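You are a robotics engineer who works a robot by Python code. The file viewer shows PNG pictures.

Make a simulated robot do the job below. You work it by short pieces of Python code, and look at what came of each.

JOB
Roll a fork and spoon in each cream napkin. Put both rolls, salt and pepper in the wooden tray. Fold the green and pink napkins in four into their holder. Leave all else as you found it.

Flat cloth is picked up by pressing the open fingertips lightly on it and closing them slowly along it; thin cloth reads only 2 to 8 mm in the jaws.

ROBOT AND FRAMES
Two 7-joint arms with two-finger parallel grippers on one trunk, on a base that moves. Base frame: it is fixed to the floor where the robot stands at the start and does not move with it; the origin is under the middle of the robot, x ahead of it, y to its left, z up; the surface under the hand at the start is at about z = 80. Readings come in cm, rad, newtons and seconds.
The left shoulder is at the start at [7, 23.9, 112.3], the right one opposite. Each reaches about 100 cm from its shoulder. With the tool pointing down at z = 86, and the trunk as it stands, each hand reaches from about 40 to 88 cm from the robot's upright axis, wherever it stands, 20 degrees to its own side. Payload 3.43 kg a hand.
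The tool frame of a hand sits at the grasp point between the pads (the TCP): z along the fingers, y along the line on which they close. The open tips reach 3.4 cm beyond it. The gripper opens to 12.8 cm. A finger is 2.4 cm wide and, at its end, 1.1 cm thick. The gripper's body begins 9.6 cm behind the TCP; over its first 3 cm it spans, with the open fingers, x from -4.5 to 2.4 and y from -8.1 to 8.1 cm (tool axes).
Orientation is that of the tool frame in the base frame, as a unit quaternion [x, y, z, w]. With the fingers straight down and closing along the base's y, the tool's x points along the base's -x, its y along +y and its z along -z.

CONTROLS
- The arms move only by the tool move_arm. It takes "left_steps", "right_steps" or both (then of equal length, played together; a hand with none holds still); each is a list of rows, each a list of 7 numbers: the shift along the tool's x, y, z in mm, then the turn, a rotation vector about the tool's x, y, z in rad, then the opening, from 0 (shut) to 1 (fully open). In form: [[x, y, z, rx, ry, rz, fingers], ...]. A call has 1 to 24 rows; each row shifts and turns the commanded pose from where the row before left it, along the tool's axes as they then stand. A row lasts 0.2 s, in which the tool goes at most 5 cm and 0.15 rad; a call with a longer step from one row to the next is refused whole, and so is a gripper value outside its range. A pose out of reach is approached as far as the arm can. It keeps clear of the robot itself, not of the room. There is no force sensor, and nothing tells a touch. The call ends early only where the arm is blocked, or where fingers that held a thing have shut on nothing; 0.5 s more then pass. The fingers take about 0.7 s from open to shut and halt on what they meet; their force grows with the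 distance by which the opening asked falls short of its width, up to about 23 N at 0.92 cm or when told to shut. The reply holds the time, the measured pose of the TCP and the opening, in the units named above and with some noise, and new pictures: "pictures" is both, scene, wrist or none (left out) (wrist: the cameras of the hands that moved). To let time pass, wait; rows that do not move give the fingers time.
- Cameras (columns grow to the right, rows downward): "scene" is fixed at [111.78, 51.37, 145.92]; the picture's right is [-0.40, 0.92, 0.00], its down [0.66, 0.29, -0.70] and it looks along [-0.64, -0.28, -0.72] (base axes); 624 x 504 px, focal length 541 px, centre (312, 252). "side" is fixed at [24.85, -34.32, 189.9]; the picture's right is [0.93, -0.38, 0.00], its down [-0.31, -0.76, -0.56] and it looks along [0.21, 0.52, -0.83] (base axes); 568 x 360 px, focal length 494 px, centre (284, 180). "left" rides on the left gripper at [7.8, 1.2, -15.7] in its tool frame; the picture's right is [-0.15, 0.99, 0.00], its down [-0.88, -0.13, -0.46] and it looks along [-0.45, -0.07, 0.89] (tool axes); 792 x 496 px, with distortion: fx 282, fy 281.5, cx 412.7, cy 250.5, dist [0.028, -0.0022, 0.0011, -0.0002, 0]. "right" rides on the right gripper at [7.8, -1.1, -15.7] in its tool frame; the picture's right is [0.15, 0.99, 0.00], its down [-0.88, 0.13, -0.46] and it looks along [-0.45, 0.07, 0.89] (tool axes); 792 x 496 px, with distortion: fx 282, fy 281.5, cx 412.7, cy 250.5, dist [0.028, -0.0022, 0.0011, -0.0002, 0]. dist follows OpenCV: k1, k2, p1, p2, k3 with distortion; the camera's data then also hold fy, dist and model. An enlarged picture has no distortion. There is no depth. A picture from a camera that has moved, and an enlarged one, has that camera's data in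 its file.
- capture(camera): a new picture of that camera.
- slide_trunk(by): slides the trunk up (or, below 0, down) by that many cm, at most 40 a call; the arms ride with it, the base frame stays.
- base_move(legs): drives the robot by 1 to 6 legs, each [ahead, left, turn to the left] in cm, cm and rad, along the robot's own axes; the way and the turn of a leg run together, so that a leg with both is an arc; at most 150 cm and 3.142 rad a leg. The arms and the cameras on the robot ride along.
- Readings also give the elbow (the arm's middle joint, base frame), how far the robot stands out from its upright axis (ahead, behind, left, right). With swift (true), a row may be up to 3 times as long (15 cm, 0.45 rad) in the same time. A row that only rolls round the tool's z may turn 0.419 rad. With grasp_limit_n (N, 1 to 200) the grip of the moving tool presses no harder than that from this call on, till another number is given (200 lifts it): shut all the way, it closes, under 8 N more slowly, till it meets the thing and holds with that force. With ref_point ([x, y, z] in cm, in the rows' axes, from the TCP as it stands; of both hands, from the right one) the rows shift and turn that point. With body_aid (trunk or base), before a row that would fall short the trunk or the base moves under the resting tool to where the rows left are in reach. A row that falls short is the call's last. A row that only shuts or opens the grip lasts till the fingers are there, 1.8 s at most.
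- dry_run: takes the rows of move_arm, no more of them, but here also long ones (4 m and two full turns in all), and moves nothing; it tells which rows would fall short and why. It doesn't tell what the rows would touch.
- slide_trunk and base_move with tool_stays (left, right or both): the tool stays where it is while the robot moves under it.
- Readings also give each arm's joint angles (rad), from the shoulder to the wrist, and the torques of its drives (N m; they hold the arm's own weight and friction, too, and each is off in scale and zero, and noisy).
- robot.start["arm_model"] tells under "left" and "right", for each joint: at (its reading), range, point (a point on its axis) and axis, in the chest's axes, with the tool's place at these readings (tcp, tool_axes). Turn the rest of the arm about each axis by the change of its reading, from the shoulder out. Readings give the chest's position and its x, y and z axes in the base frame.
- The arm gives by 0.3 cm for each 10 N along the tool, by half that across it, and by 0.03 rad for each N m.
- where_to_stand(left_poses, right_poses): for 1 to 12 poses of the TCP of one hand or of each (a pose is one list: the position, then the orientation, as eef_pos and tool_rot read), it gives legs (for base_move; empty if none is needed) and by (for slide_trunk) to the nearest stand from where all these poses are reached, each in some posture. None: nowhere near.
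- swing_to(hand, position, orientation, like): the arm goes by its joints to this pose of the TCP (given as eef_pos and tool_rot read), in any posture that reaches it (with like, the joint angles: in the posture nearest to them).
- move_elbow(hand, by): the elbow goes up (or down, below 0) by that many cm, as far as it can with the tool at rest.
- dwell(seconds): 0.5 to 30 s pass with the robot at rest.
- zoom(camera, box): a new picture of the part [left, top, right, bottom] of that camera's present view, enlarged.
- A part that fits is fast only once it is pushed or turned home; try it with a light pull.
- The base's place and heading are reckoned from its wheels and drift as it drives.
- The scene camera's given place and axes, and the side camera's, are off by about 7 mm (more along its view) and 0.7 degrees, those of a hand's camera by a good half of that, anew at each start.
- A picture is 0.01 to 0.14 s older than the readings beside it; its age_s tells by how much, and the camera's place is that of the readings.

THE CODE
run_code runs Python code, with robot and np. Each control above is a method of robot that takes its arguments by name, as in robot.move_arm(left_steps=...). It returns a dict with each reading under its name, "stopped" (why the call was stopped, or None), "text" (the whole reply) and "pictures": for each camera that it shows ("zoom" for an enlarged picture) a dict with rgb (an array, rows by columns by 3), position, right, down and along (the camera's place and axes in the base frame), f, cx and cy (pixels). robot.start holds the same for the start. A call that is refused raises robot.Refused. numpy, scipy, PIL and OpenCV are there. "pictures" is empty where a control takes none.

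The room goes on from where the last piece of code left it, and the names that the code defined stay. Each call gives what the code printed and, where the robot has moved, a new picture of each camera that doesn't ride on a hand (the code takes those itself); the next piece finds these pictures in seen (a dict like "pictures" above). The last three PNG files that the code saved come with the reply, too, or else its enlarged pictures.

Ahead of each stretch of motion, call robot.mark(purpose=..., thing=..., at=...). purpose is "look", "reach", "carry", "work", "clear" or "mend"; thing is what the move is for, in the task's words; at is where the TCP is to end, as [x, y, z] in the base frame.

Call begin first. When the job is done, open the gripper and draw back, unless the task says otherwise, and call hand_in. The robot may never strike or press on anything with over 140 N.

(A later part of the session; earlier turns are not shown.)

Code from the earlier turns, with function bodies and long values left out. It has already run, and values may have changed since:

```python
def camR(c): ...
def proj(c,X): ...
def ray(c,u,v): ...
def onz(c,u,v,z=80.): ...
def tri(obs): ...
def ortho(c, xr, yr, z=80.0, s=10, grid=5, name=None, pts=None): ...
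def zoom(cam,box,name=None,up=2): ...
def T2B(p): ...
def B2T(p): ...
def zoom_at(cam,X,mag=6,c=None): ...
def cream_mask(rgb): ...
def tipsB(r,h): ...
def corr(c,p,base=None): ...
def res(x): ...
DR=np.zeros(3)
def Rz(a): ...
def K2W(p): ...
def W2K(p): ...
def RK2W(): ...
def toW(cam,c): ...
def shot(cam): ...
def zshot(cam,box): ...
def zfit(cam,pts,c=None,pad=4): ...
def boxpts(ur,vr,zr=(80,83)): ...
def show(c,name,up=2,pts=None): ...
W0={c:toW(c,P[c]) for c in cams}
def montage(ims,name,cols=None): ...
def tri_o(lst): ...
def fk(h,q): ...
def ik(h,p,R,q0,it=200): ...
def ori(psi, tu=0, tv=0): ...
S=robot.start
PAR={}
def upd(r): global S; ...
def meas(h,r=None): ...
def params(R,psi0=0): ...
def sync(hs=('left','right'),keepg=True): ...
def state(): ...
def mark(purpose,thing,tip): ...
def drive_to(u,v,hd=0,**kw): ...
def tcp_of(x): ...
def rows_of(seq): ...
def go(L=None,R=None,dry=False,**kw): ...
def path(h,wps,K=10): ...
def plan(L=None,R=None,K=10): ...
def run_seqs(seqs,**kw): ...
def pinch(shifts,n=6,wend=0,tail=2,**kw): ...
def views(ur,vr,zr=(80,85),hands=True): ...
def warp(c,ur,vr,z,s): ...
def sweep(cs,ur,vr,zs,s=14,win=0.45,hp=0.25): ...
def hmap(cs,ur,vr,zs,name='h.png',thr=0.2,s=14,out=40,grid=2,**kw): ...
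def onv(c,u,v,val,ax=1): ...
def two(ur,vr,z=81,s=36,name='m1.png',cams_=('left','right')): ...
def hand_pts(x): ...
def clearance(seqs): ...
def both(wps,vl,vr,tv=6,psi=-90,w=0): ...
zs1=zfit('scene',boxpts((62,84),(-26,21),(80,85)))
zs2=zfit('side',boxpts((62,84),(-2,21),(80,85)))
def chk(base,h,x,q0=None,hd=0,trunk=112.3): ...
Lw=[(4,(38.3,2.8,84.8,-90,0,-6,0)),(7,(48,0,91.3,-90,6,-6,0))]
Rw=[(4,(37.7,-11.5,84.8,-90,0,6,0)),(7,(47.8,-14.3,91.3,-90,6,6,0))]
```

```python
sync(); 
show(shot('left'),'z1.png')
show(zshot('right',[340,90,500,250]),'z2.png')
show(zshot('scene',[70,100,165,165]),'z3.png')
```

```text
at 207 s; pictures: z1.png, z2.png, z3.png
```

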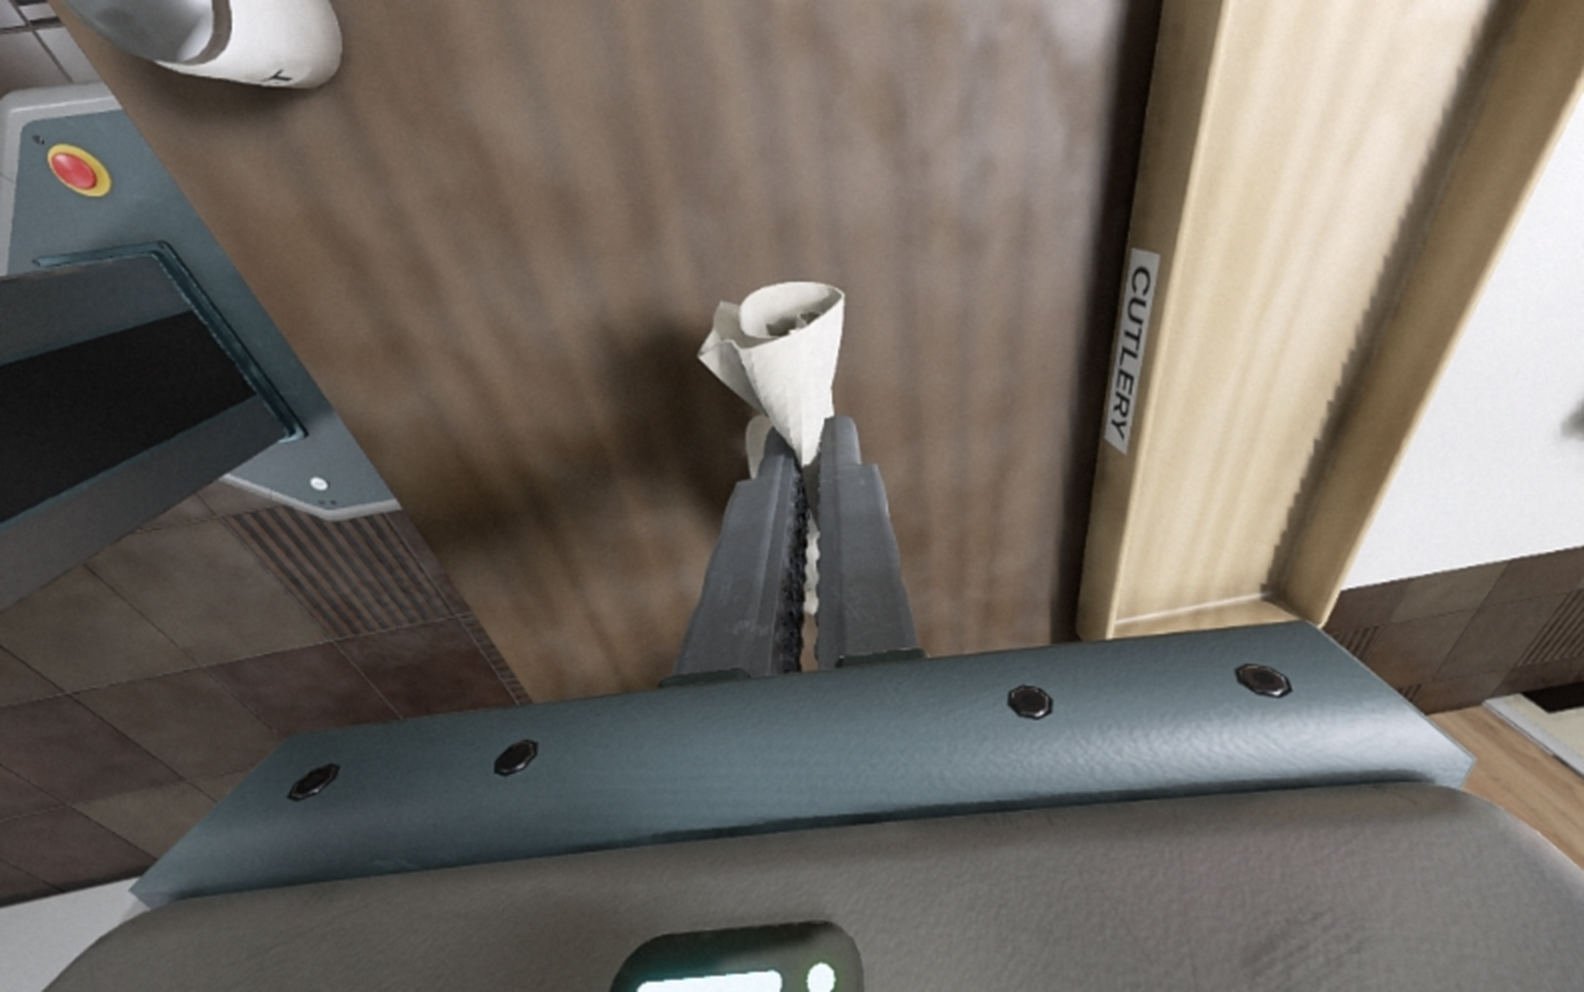

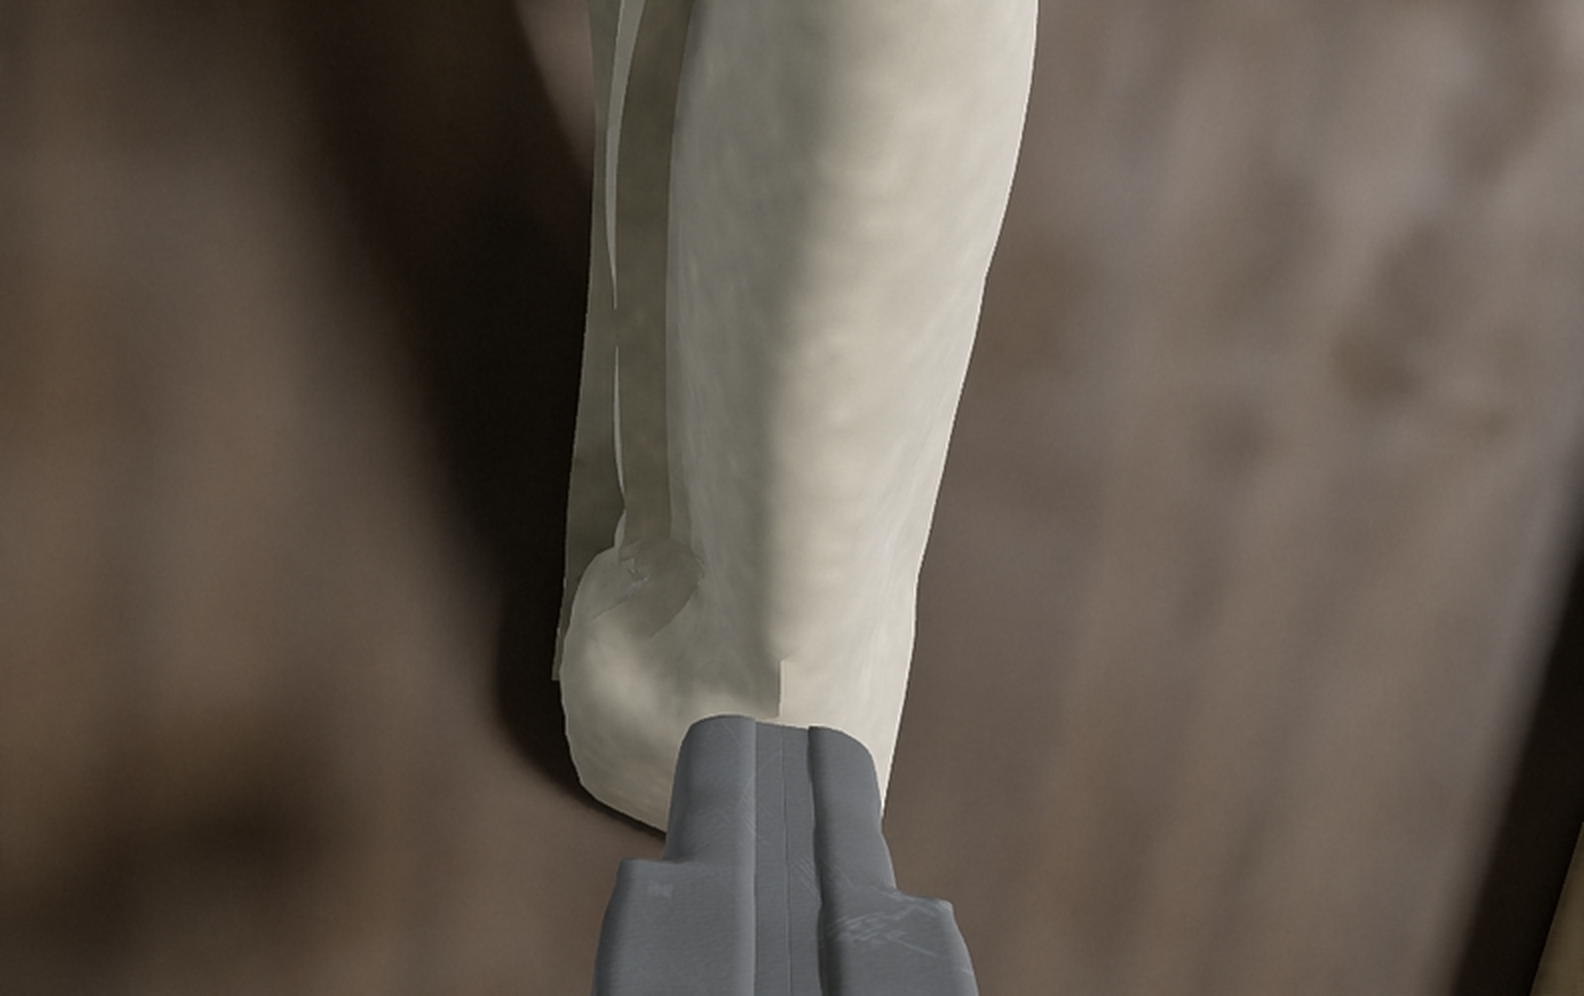

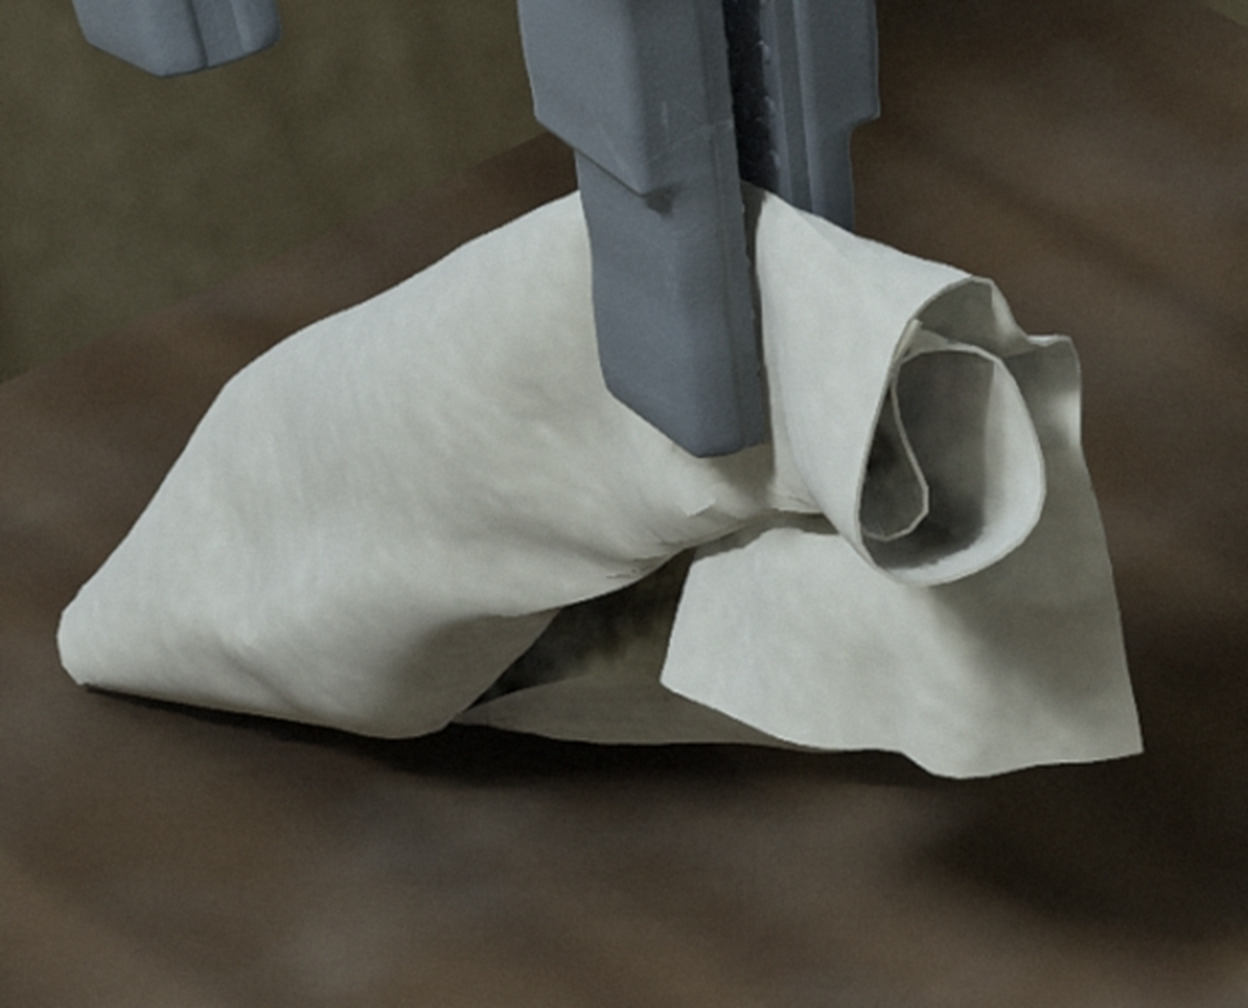

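```python
mark('mend','roll',(46,-17,80.5))
PAR['right'][6]=0.0
Lw=[(8,(46.5,2.0,85.5,-90,0,-3,0))]
Rw=[(8,(46.3,-19.5,88,-90,0,3,10))]
r=go(Lw,Rw)
cs=two((36,54),(-26,10),z=81,s=26,cams_=('right','scene','left')); show(cs[1],'z1.png'); show(shot('right'),'z2.png')
```

```text
left tip [46.54  2.01 85.53] ori [-89.7   0.1  -3. ] w 0.59 | err [0.04 0.01 0.03] q [ 1.89  0.37 -2.04  1.66  1.87 -1.16 -0.4 ]
right tip [ 46.29 -19.5   87.98] ori [-90.    0.1   3.1] w 9.98 | err [-0.01 -0.   -0.02] q [ 1.94  0.53 -2.04  1.74 -1.27  1.21 -0.49]
base [-15.8  -4.8] 0.31 t 209.2
at 209 s; pictures: scene, side, m1.png, z1.png, z2.png
```

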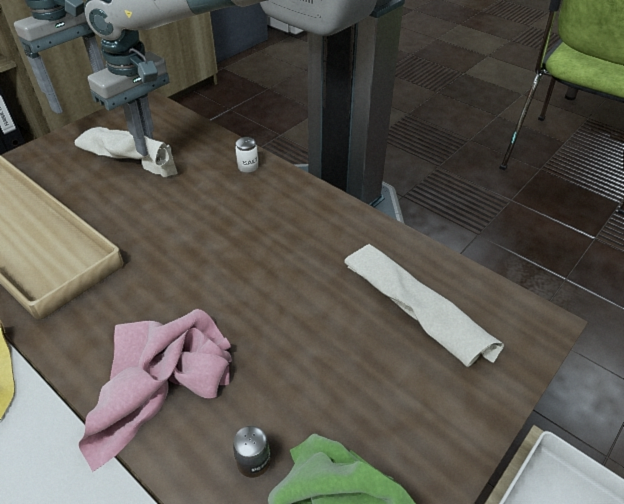

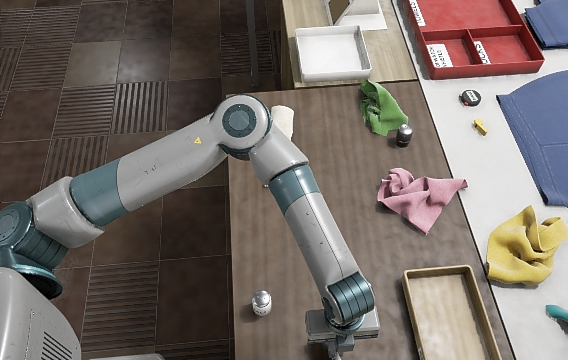

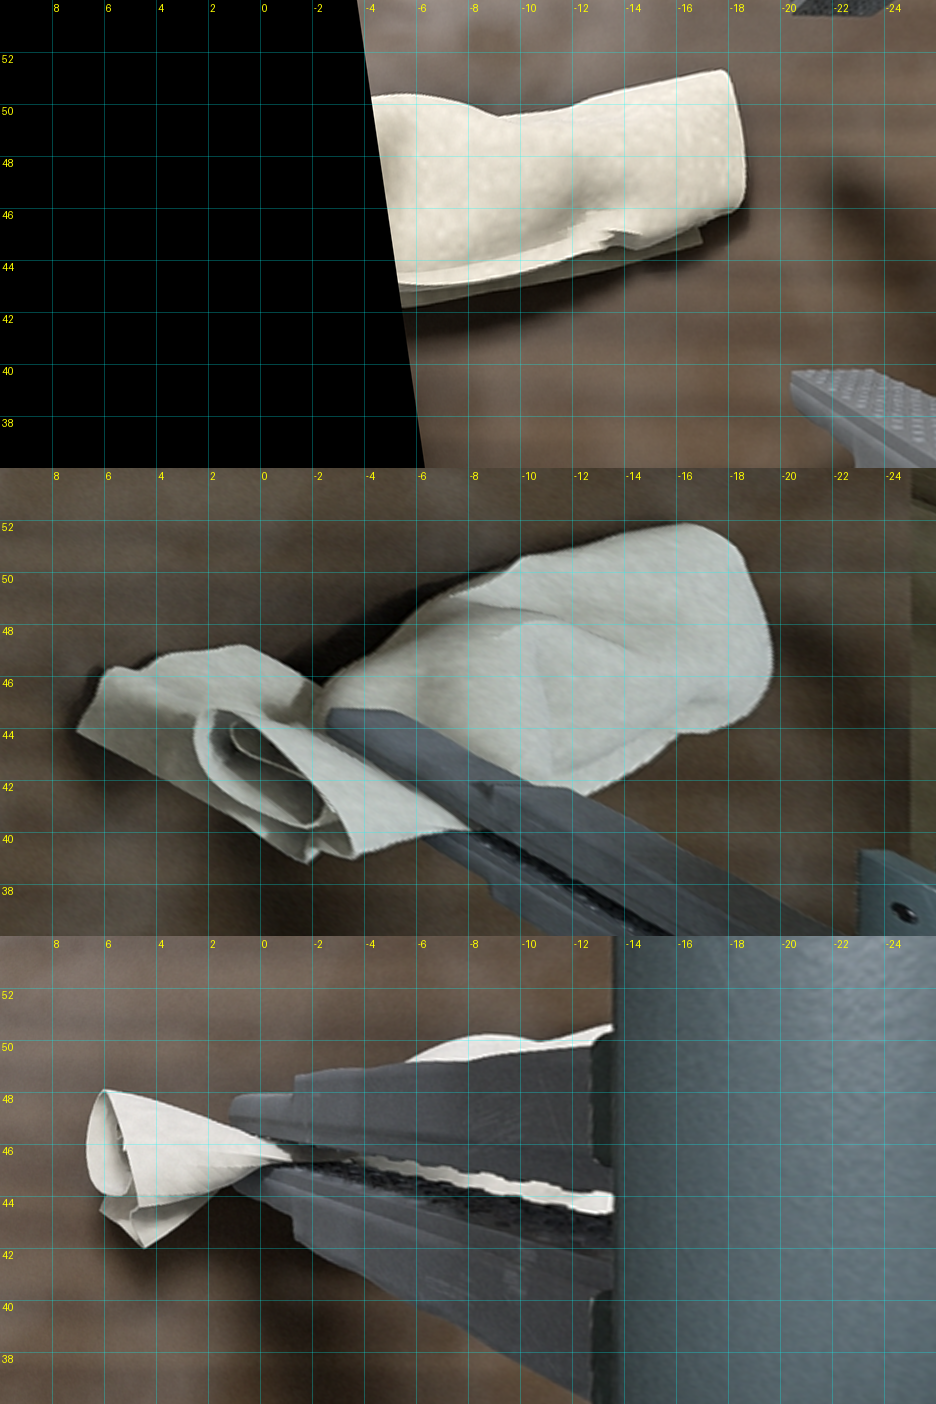

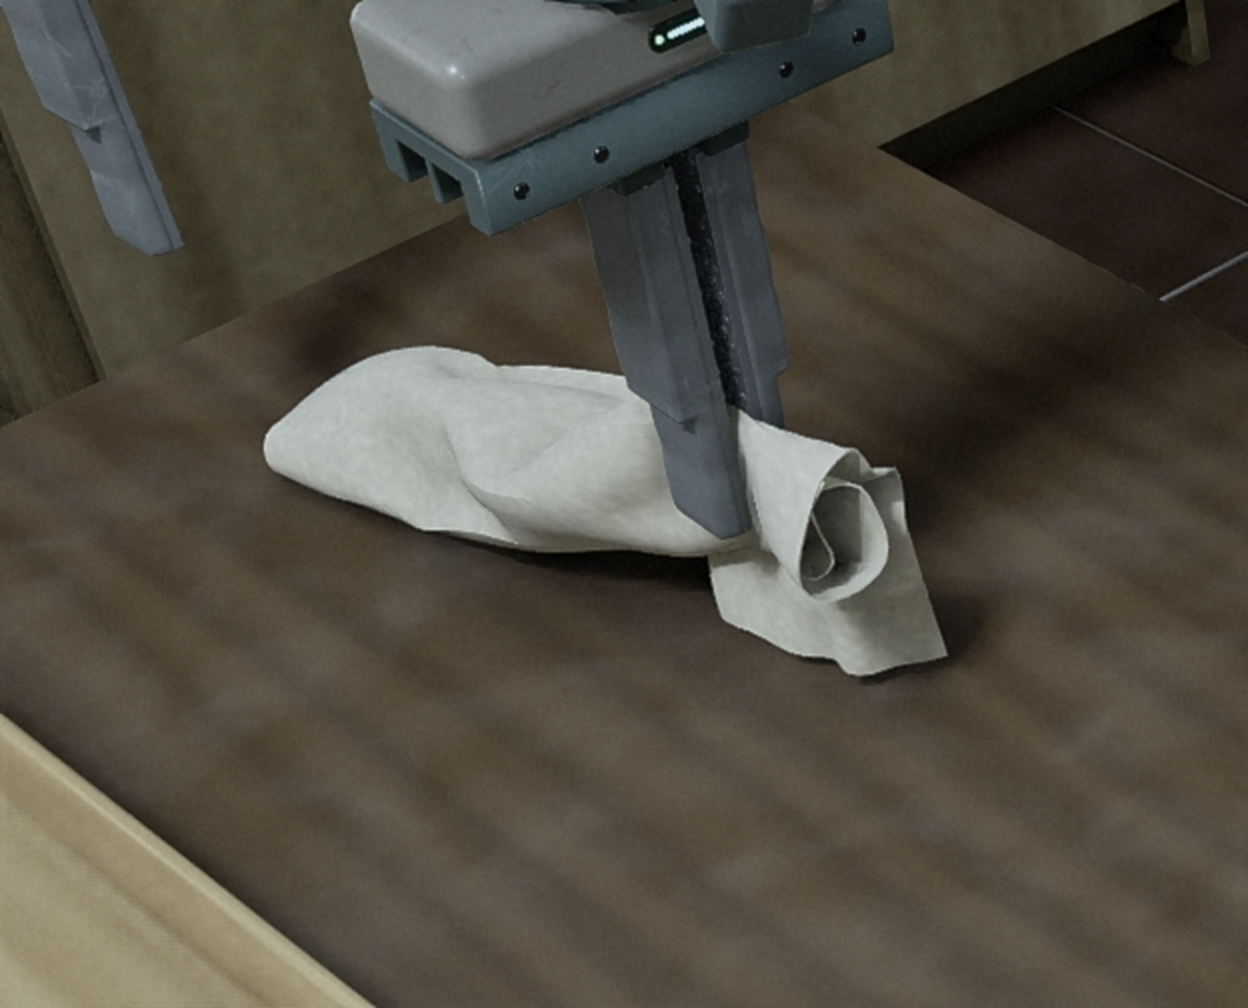

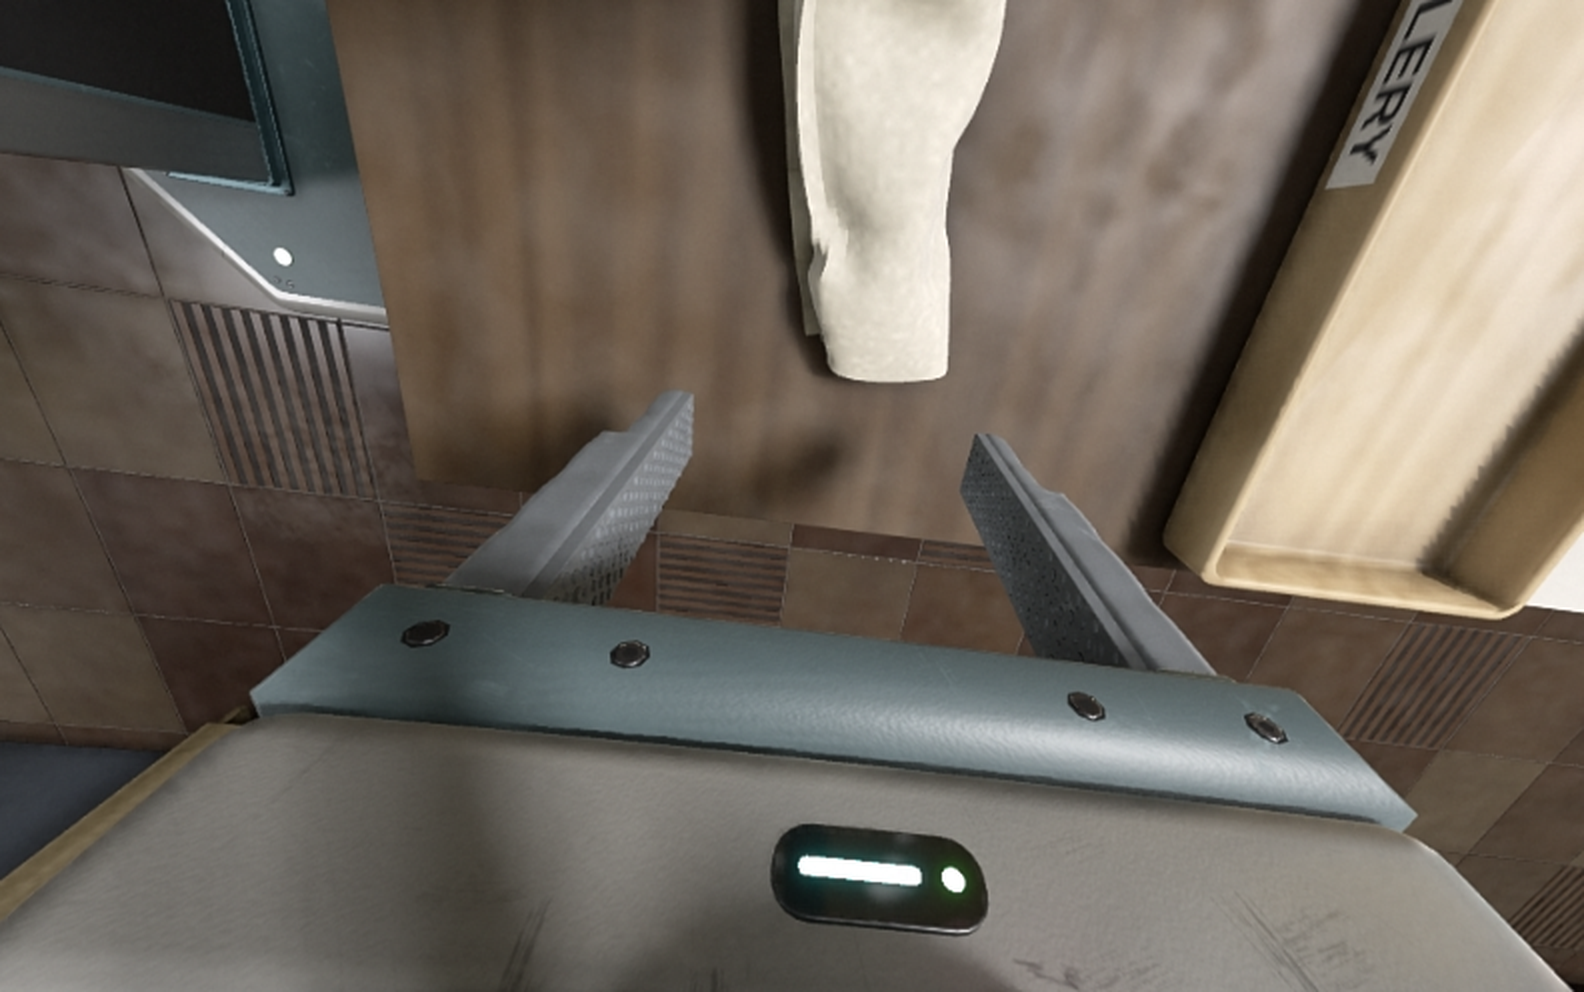

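```python
state()
print(PAR, DR)
cs={c:shot(c) for c in ['scene','side','left','right']}
show(cs['right'],'r.png'); show(cs['left'],'l.png')
import inspect
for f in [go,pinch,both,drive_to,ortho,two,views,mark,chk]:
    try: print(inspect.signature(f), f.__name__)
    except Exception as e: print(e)
```

```text
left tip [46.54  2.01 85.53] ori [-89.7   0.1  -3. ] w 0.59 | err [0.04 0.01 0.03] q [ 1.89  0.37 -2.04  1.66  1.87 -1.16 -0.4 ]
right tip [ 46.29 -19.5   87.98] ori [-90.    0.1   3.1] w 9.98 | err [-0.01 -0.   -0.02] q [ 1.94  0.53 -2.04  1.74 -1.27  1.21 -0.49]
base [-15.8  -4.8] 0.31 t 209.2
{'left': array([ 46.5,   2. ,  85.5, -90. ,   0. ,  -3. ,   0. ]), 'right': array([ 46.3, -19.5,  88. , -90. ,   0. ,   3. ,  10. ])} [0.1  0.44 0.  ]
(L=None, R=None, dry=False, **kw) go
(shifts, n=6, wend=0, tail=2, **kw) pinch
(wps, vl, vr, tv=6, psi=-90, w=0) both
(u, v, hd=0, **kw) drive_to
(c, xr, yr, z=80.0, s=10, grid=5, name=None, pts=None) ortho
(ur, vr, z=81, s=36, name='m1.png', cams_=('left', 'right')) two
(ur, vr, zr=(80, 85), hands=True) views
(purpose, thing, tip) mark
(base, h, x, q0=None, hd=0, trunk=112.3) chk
at 209 s; pictures: r.png, l.png
```

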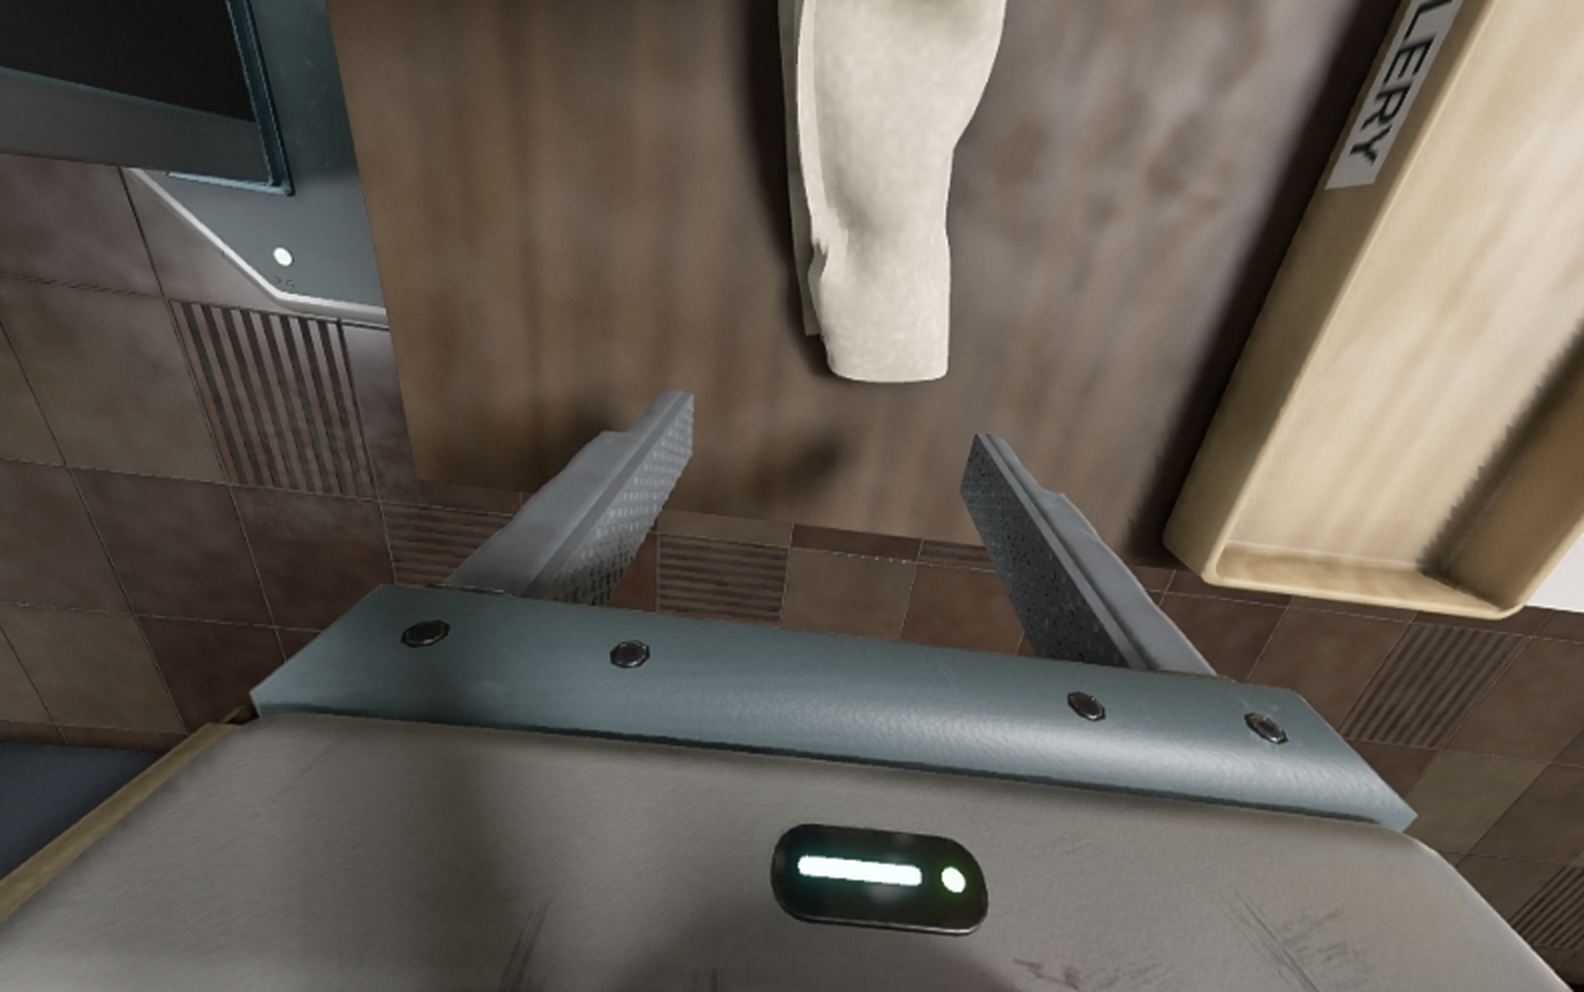

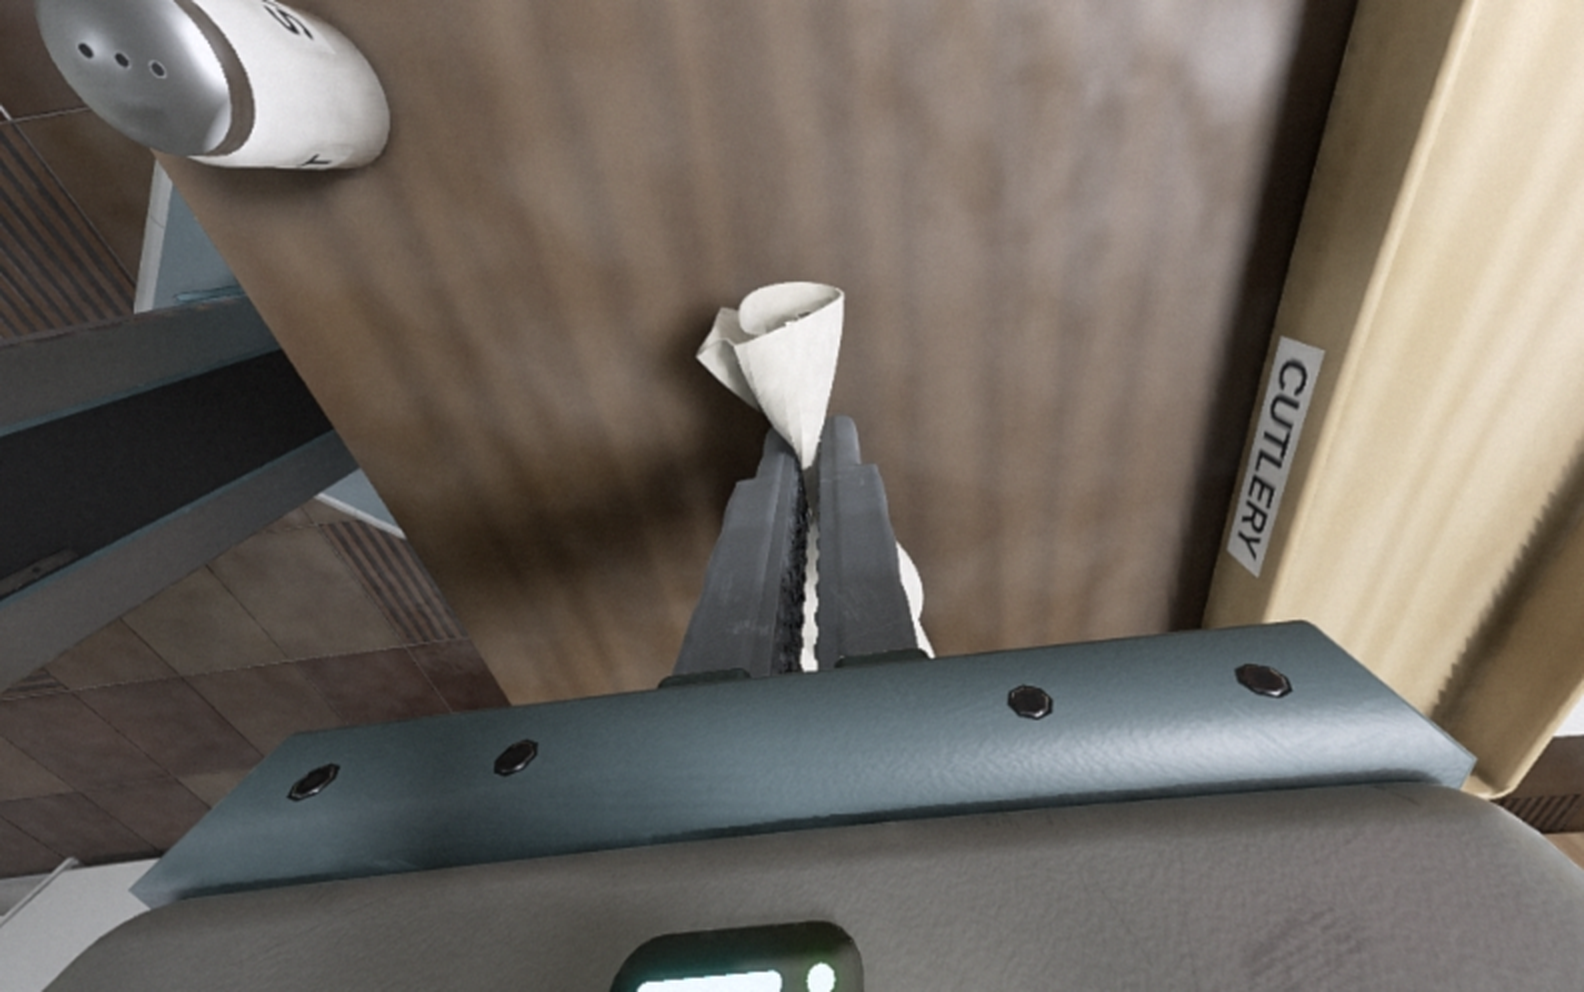

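```python
ortho(cs['right'],(38,60),(-24,-2),z=80.8,s=40,grid=2,name='o1.png')
views((40,56),(-22,10),(80,90),hands=False)
```

```text
at 209 s; pictures: o1.png, z1.png, z3.png
```

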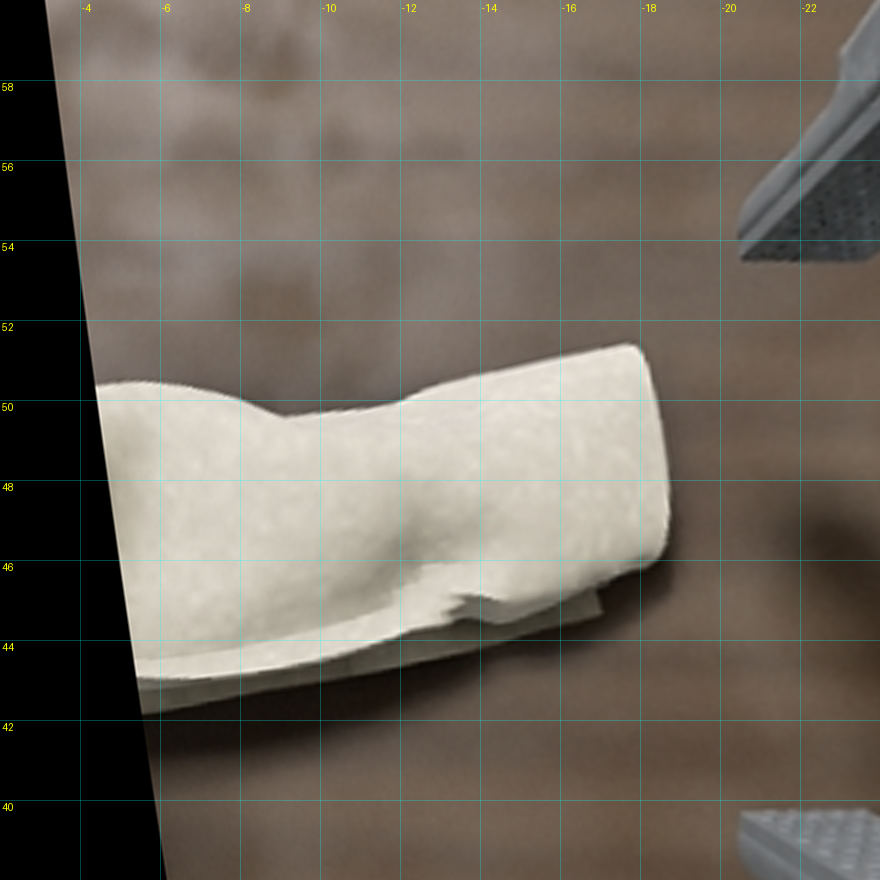

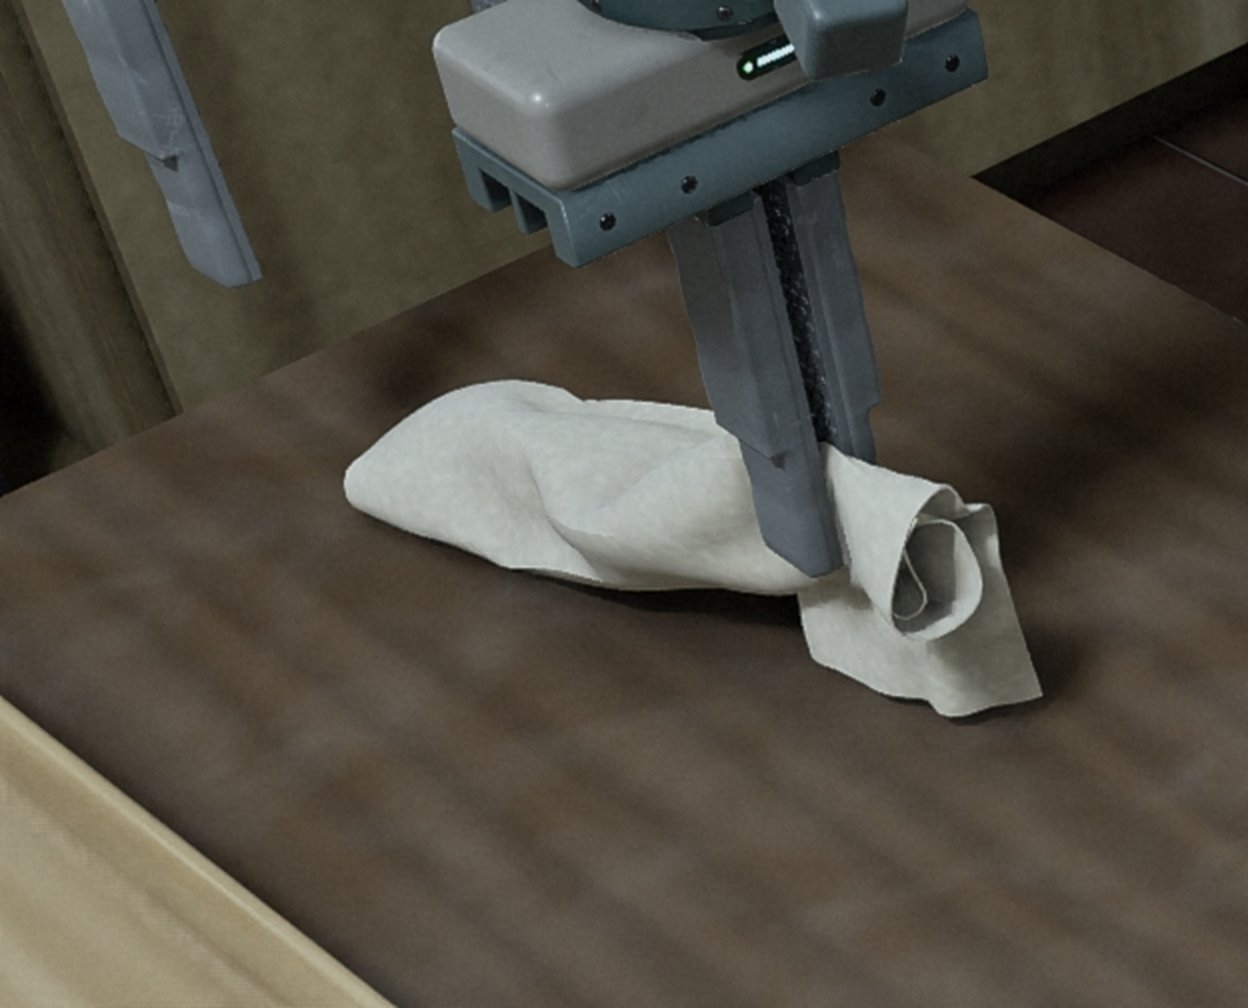

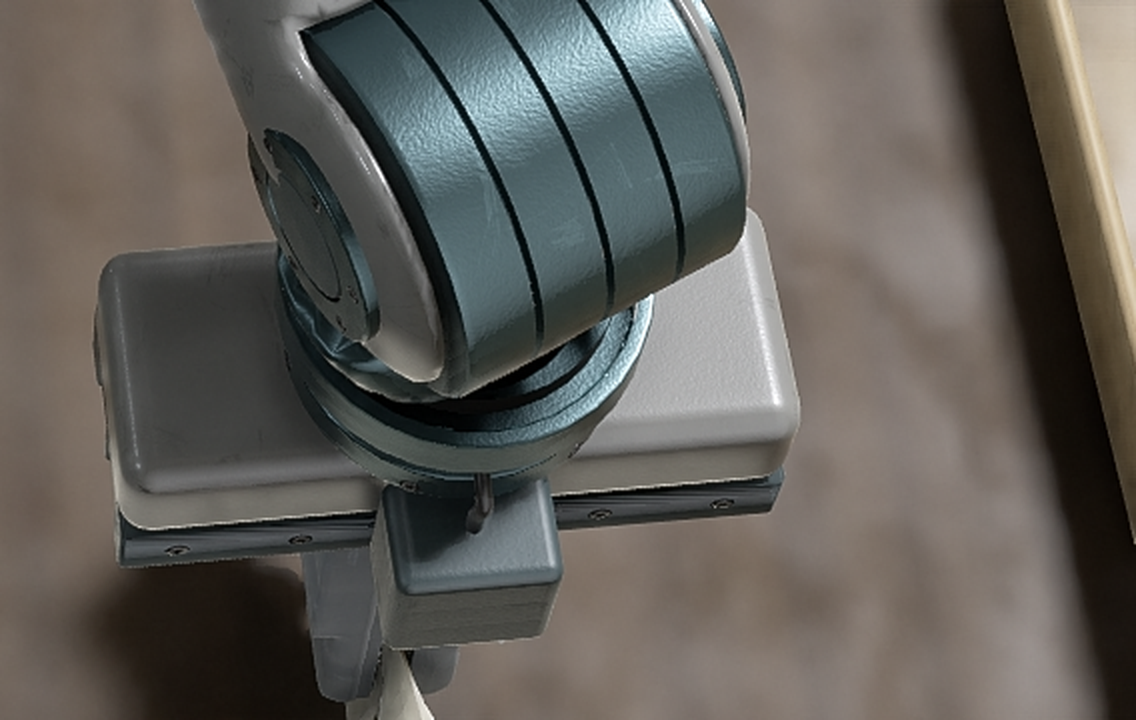

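```python
mark('mend','roll of fork and spoon (cloth end)',(48.1,-16.9,80.45))
seqs=go(None,[(3,(47.9,-17.3,84.5,-82,0,3,9.0)),(3,(48.1,-16.9,80.45,-80,0,3,8.6))],dry=True)
print(clearance(seqs))
go(None,[(3,(47.9,-17.3,84.5,-82,0,3,9.0)),(3,(48.1,-16.9,80.45,-80,0,3,8.6))])
c=shot('right'); show(c,'r.png')
zc=zfit('scene',boxpts((42,54),(-22,0),(80,88))); show(zc,'z1.png')
```

```text
right rows 6 max step 16.5 0.061
every row is in reach
[8.5 7.  5.9 5.2 4.9 4.6 4.5]
left tip [46.52  2.04 85.51] ori [-89.7   0.   -2.9] w 0.58 | err [0.02 0.04 0.01] q [ 1.89  0.36 -2.04  1.66  1.87 -1.16 -0.4 ]
right tip [ 48.11 -16.85  80.4 ] ori [-79.9   0.1   3. ] w 8.58 | err [ 0.01  0.05 -0.05] q [ 1.81  0.45 -2.06  1.64 -1.35  1.12 -0.65]
base [-15.8  -4.8] 0.31 t 211.1
at 211 s; pictures: scene, side, r.png, z1.png
```

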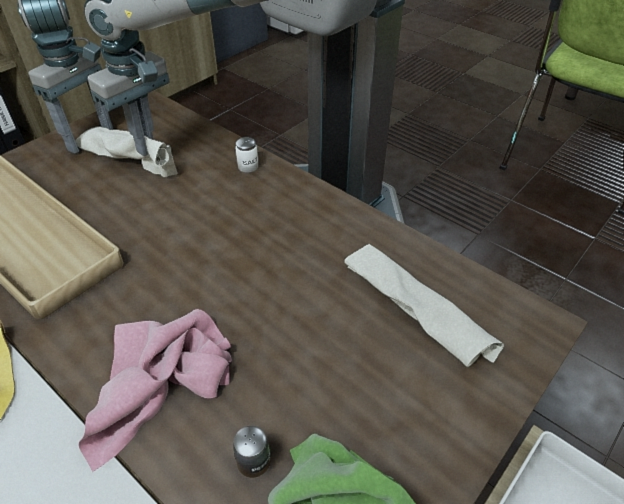

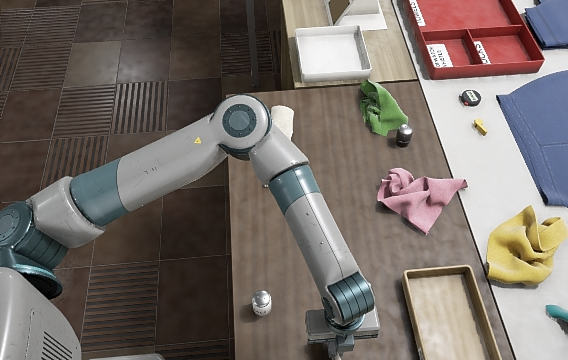

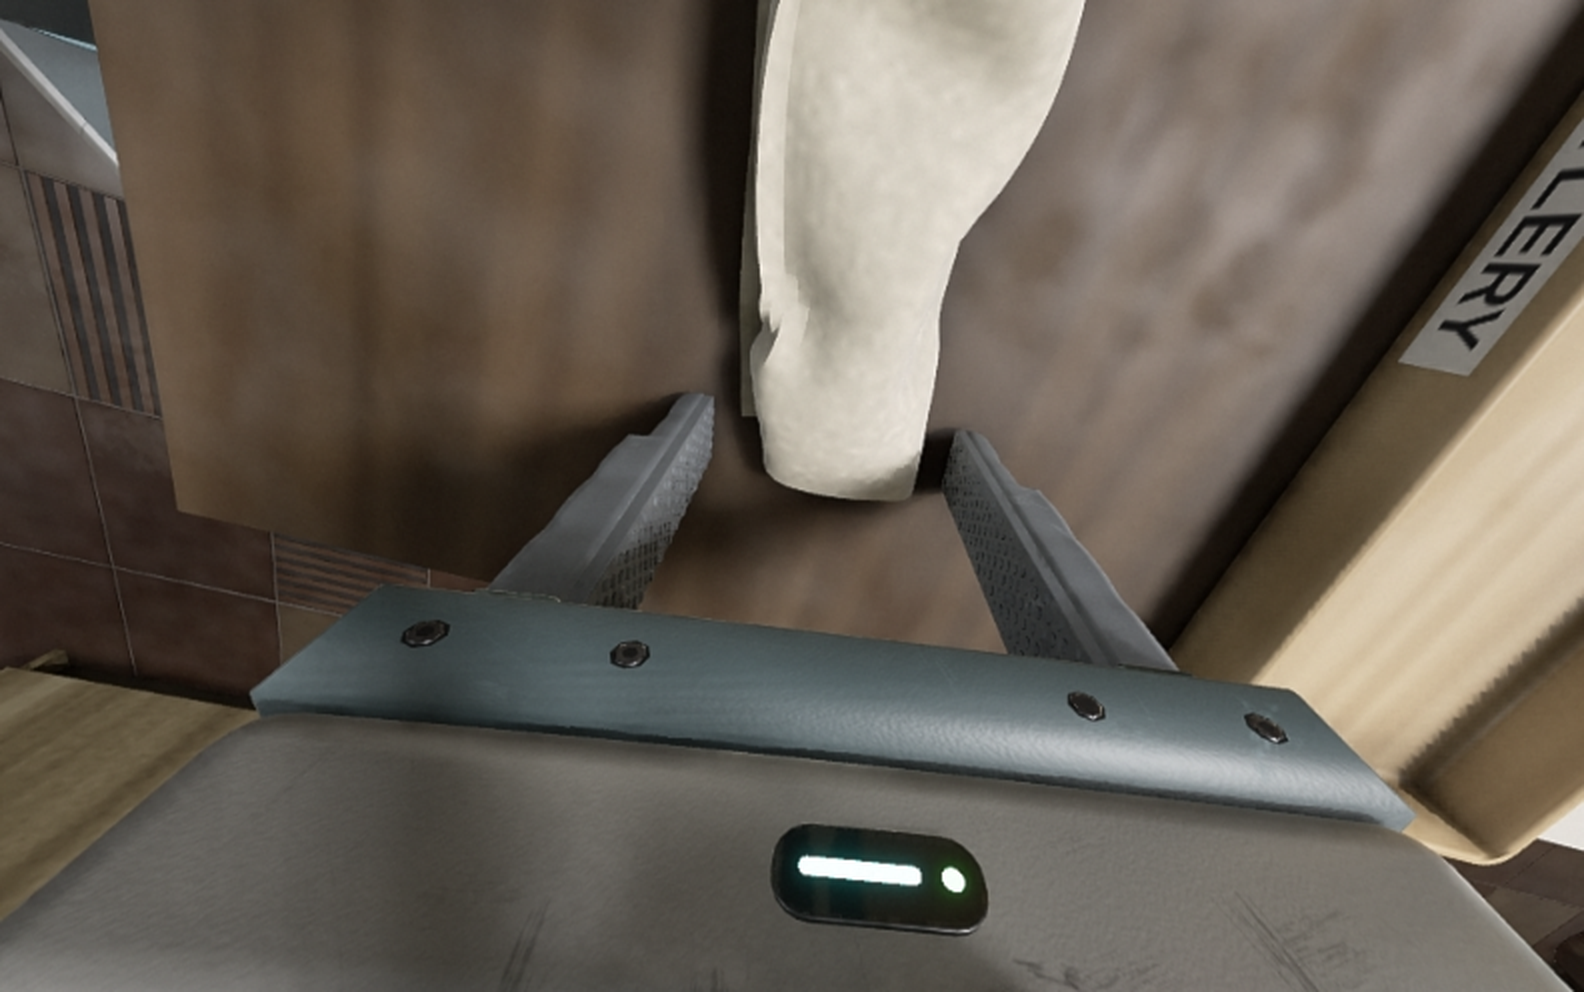

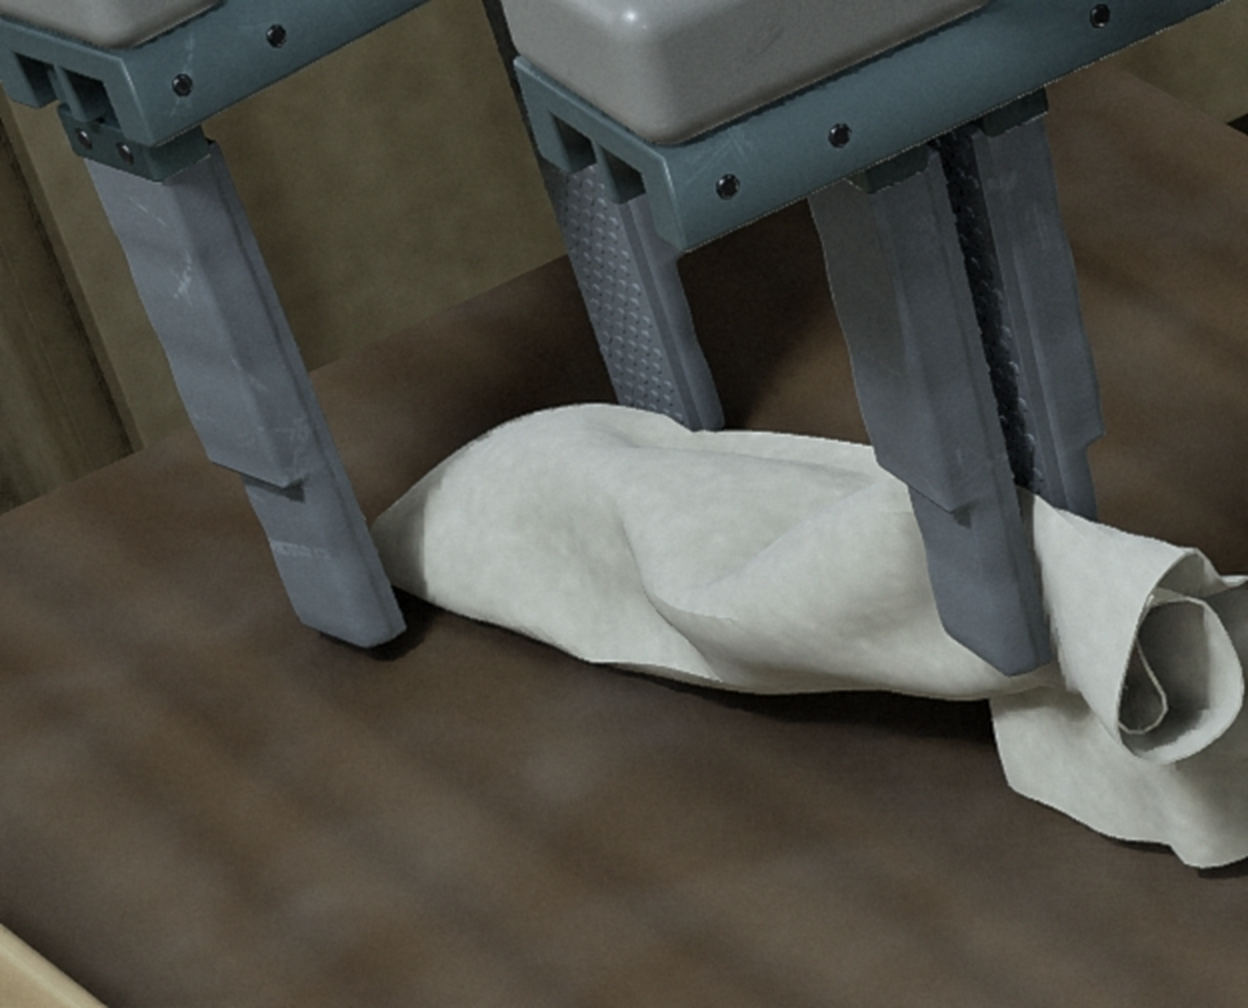

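```python
go(None,[(1,(None,None,None,None,None,None,0))],grasp_limit_n=15)
c=shot('right'); show(c,'r.png')
zc=zfit('scene',boxpts((42,54),(-22,0),(80,88))); show(zc,'z1.png')
```

```text
left tip [46.52  2.03 85.51] ori [-89.7   0.   -2.9] w 0.58 | err [0.02 0.03 0.01] q [ 1.89  0.36 -2.04  1.66  1.87 -1.16 -0.4 ]
right tip [ 48.08 -16.86  80.5 ] ori [-79.9   0.1   3.2] w 0.36 | err [-0.02  0.04  0.05] q [ 1.81  0.45 -2.06  1.64 -1.35  1.13 -0.65]
base [-15.8  -4.8] 0.31 t 214.9
at 215 s; pictures: scene, side, r.png, z1.png
```

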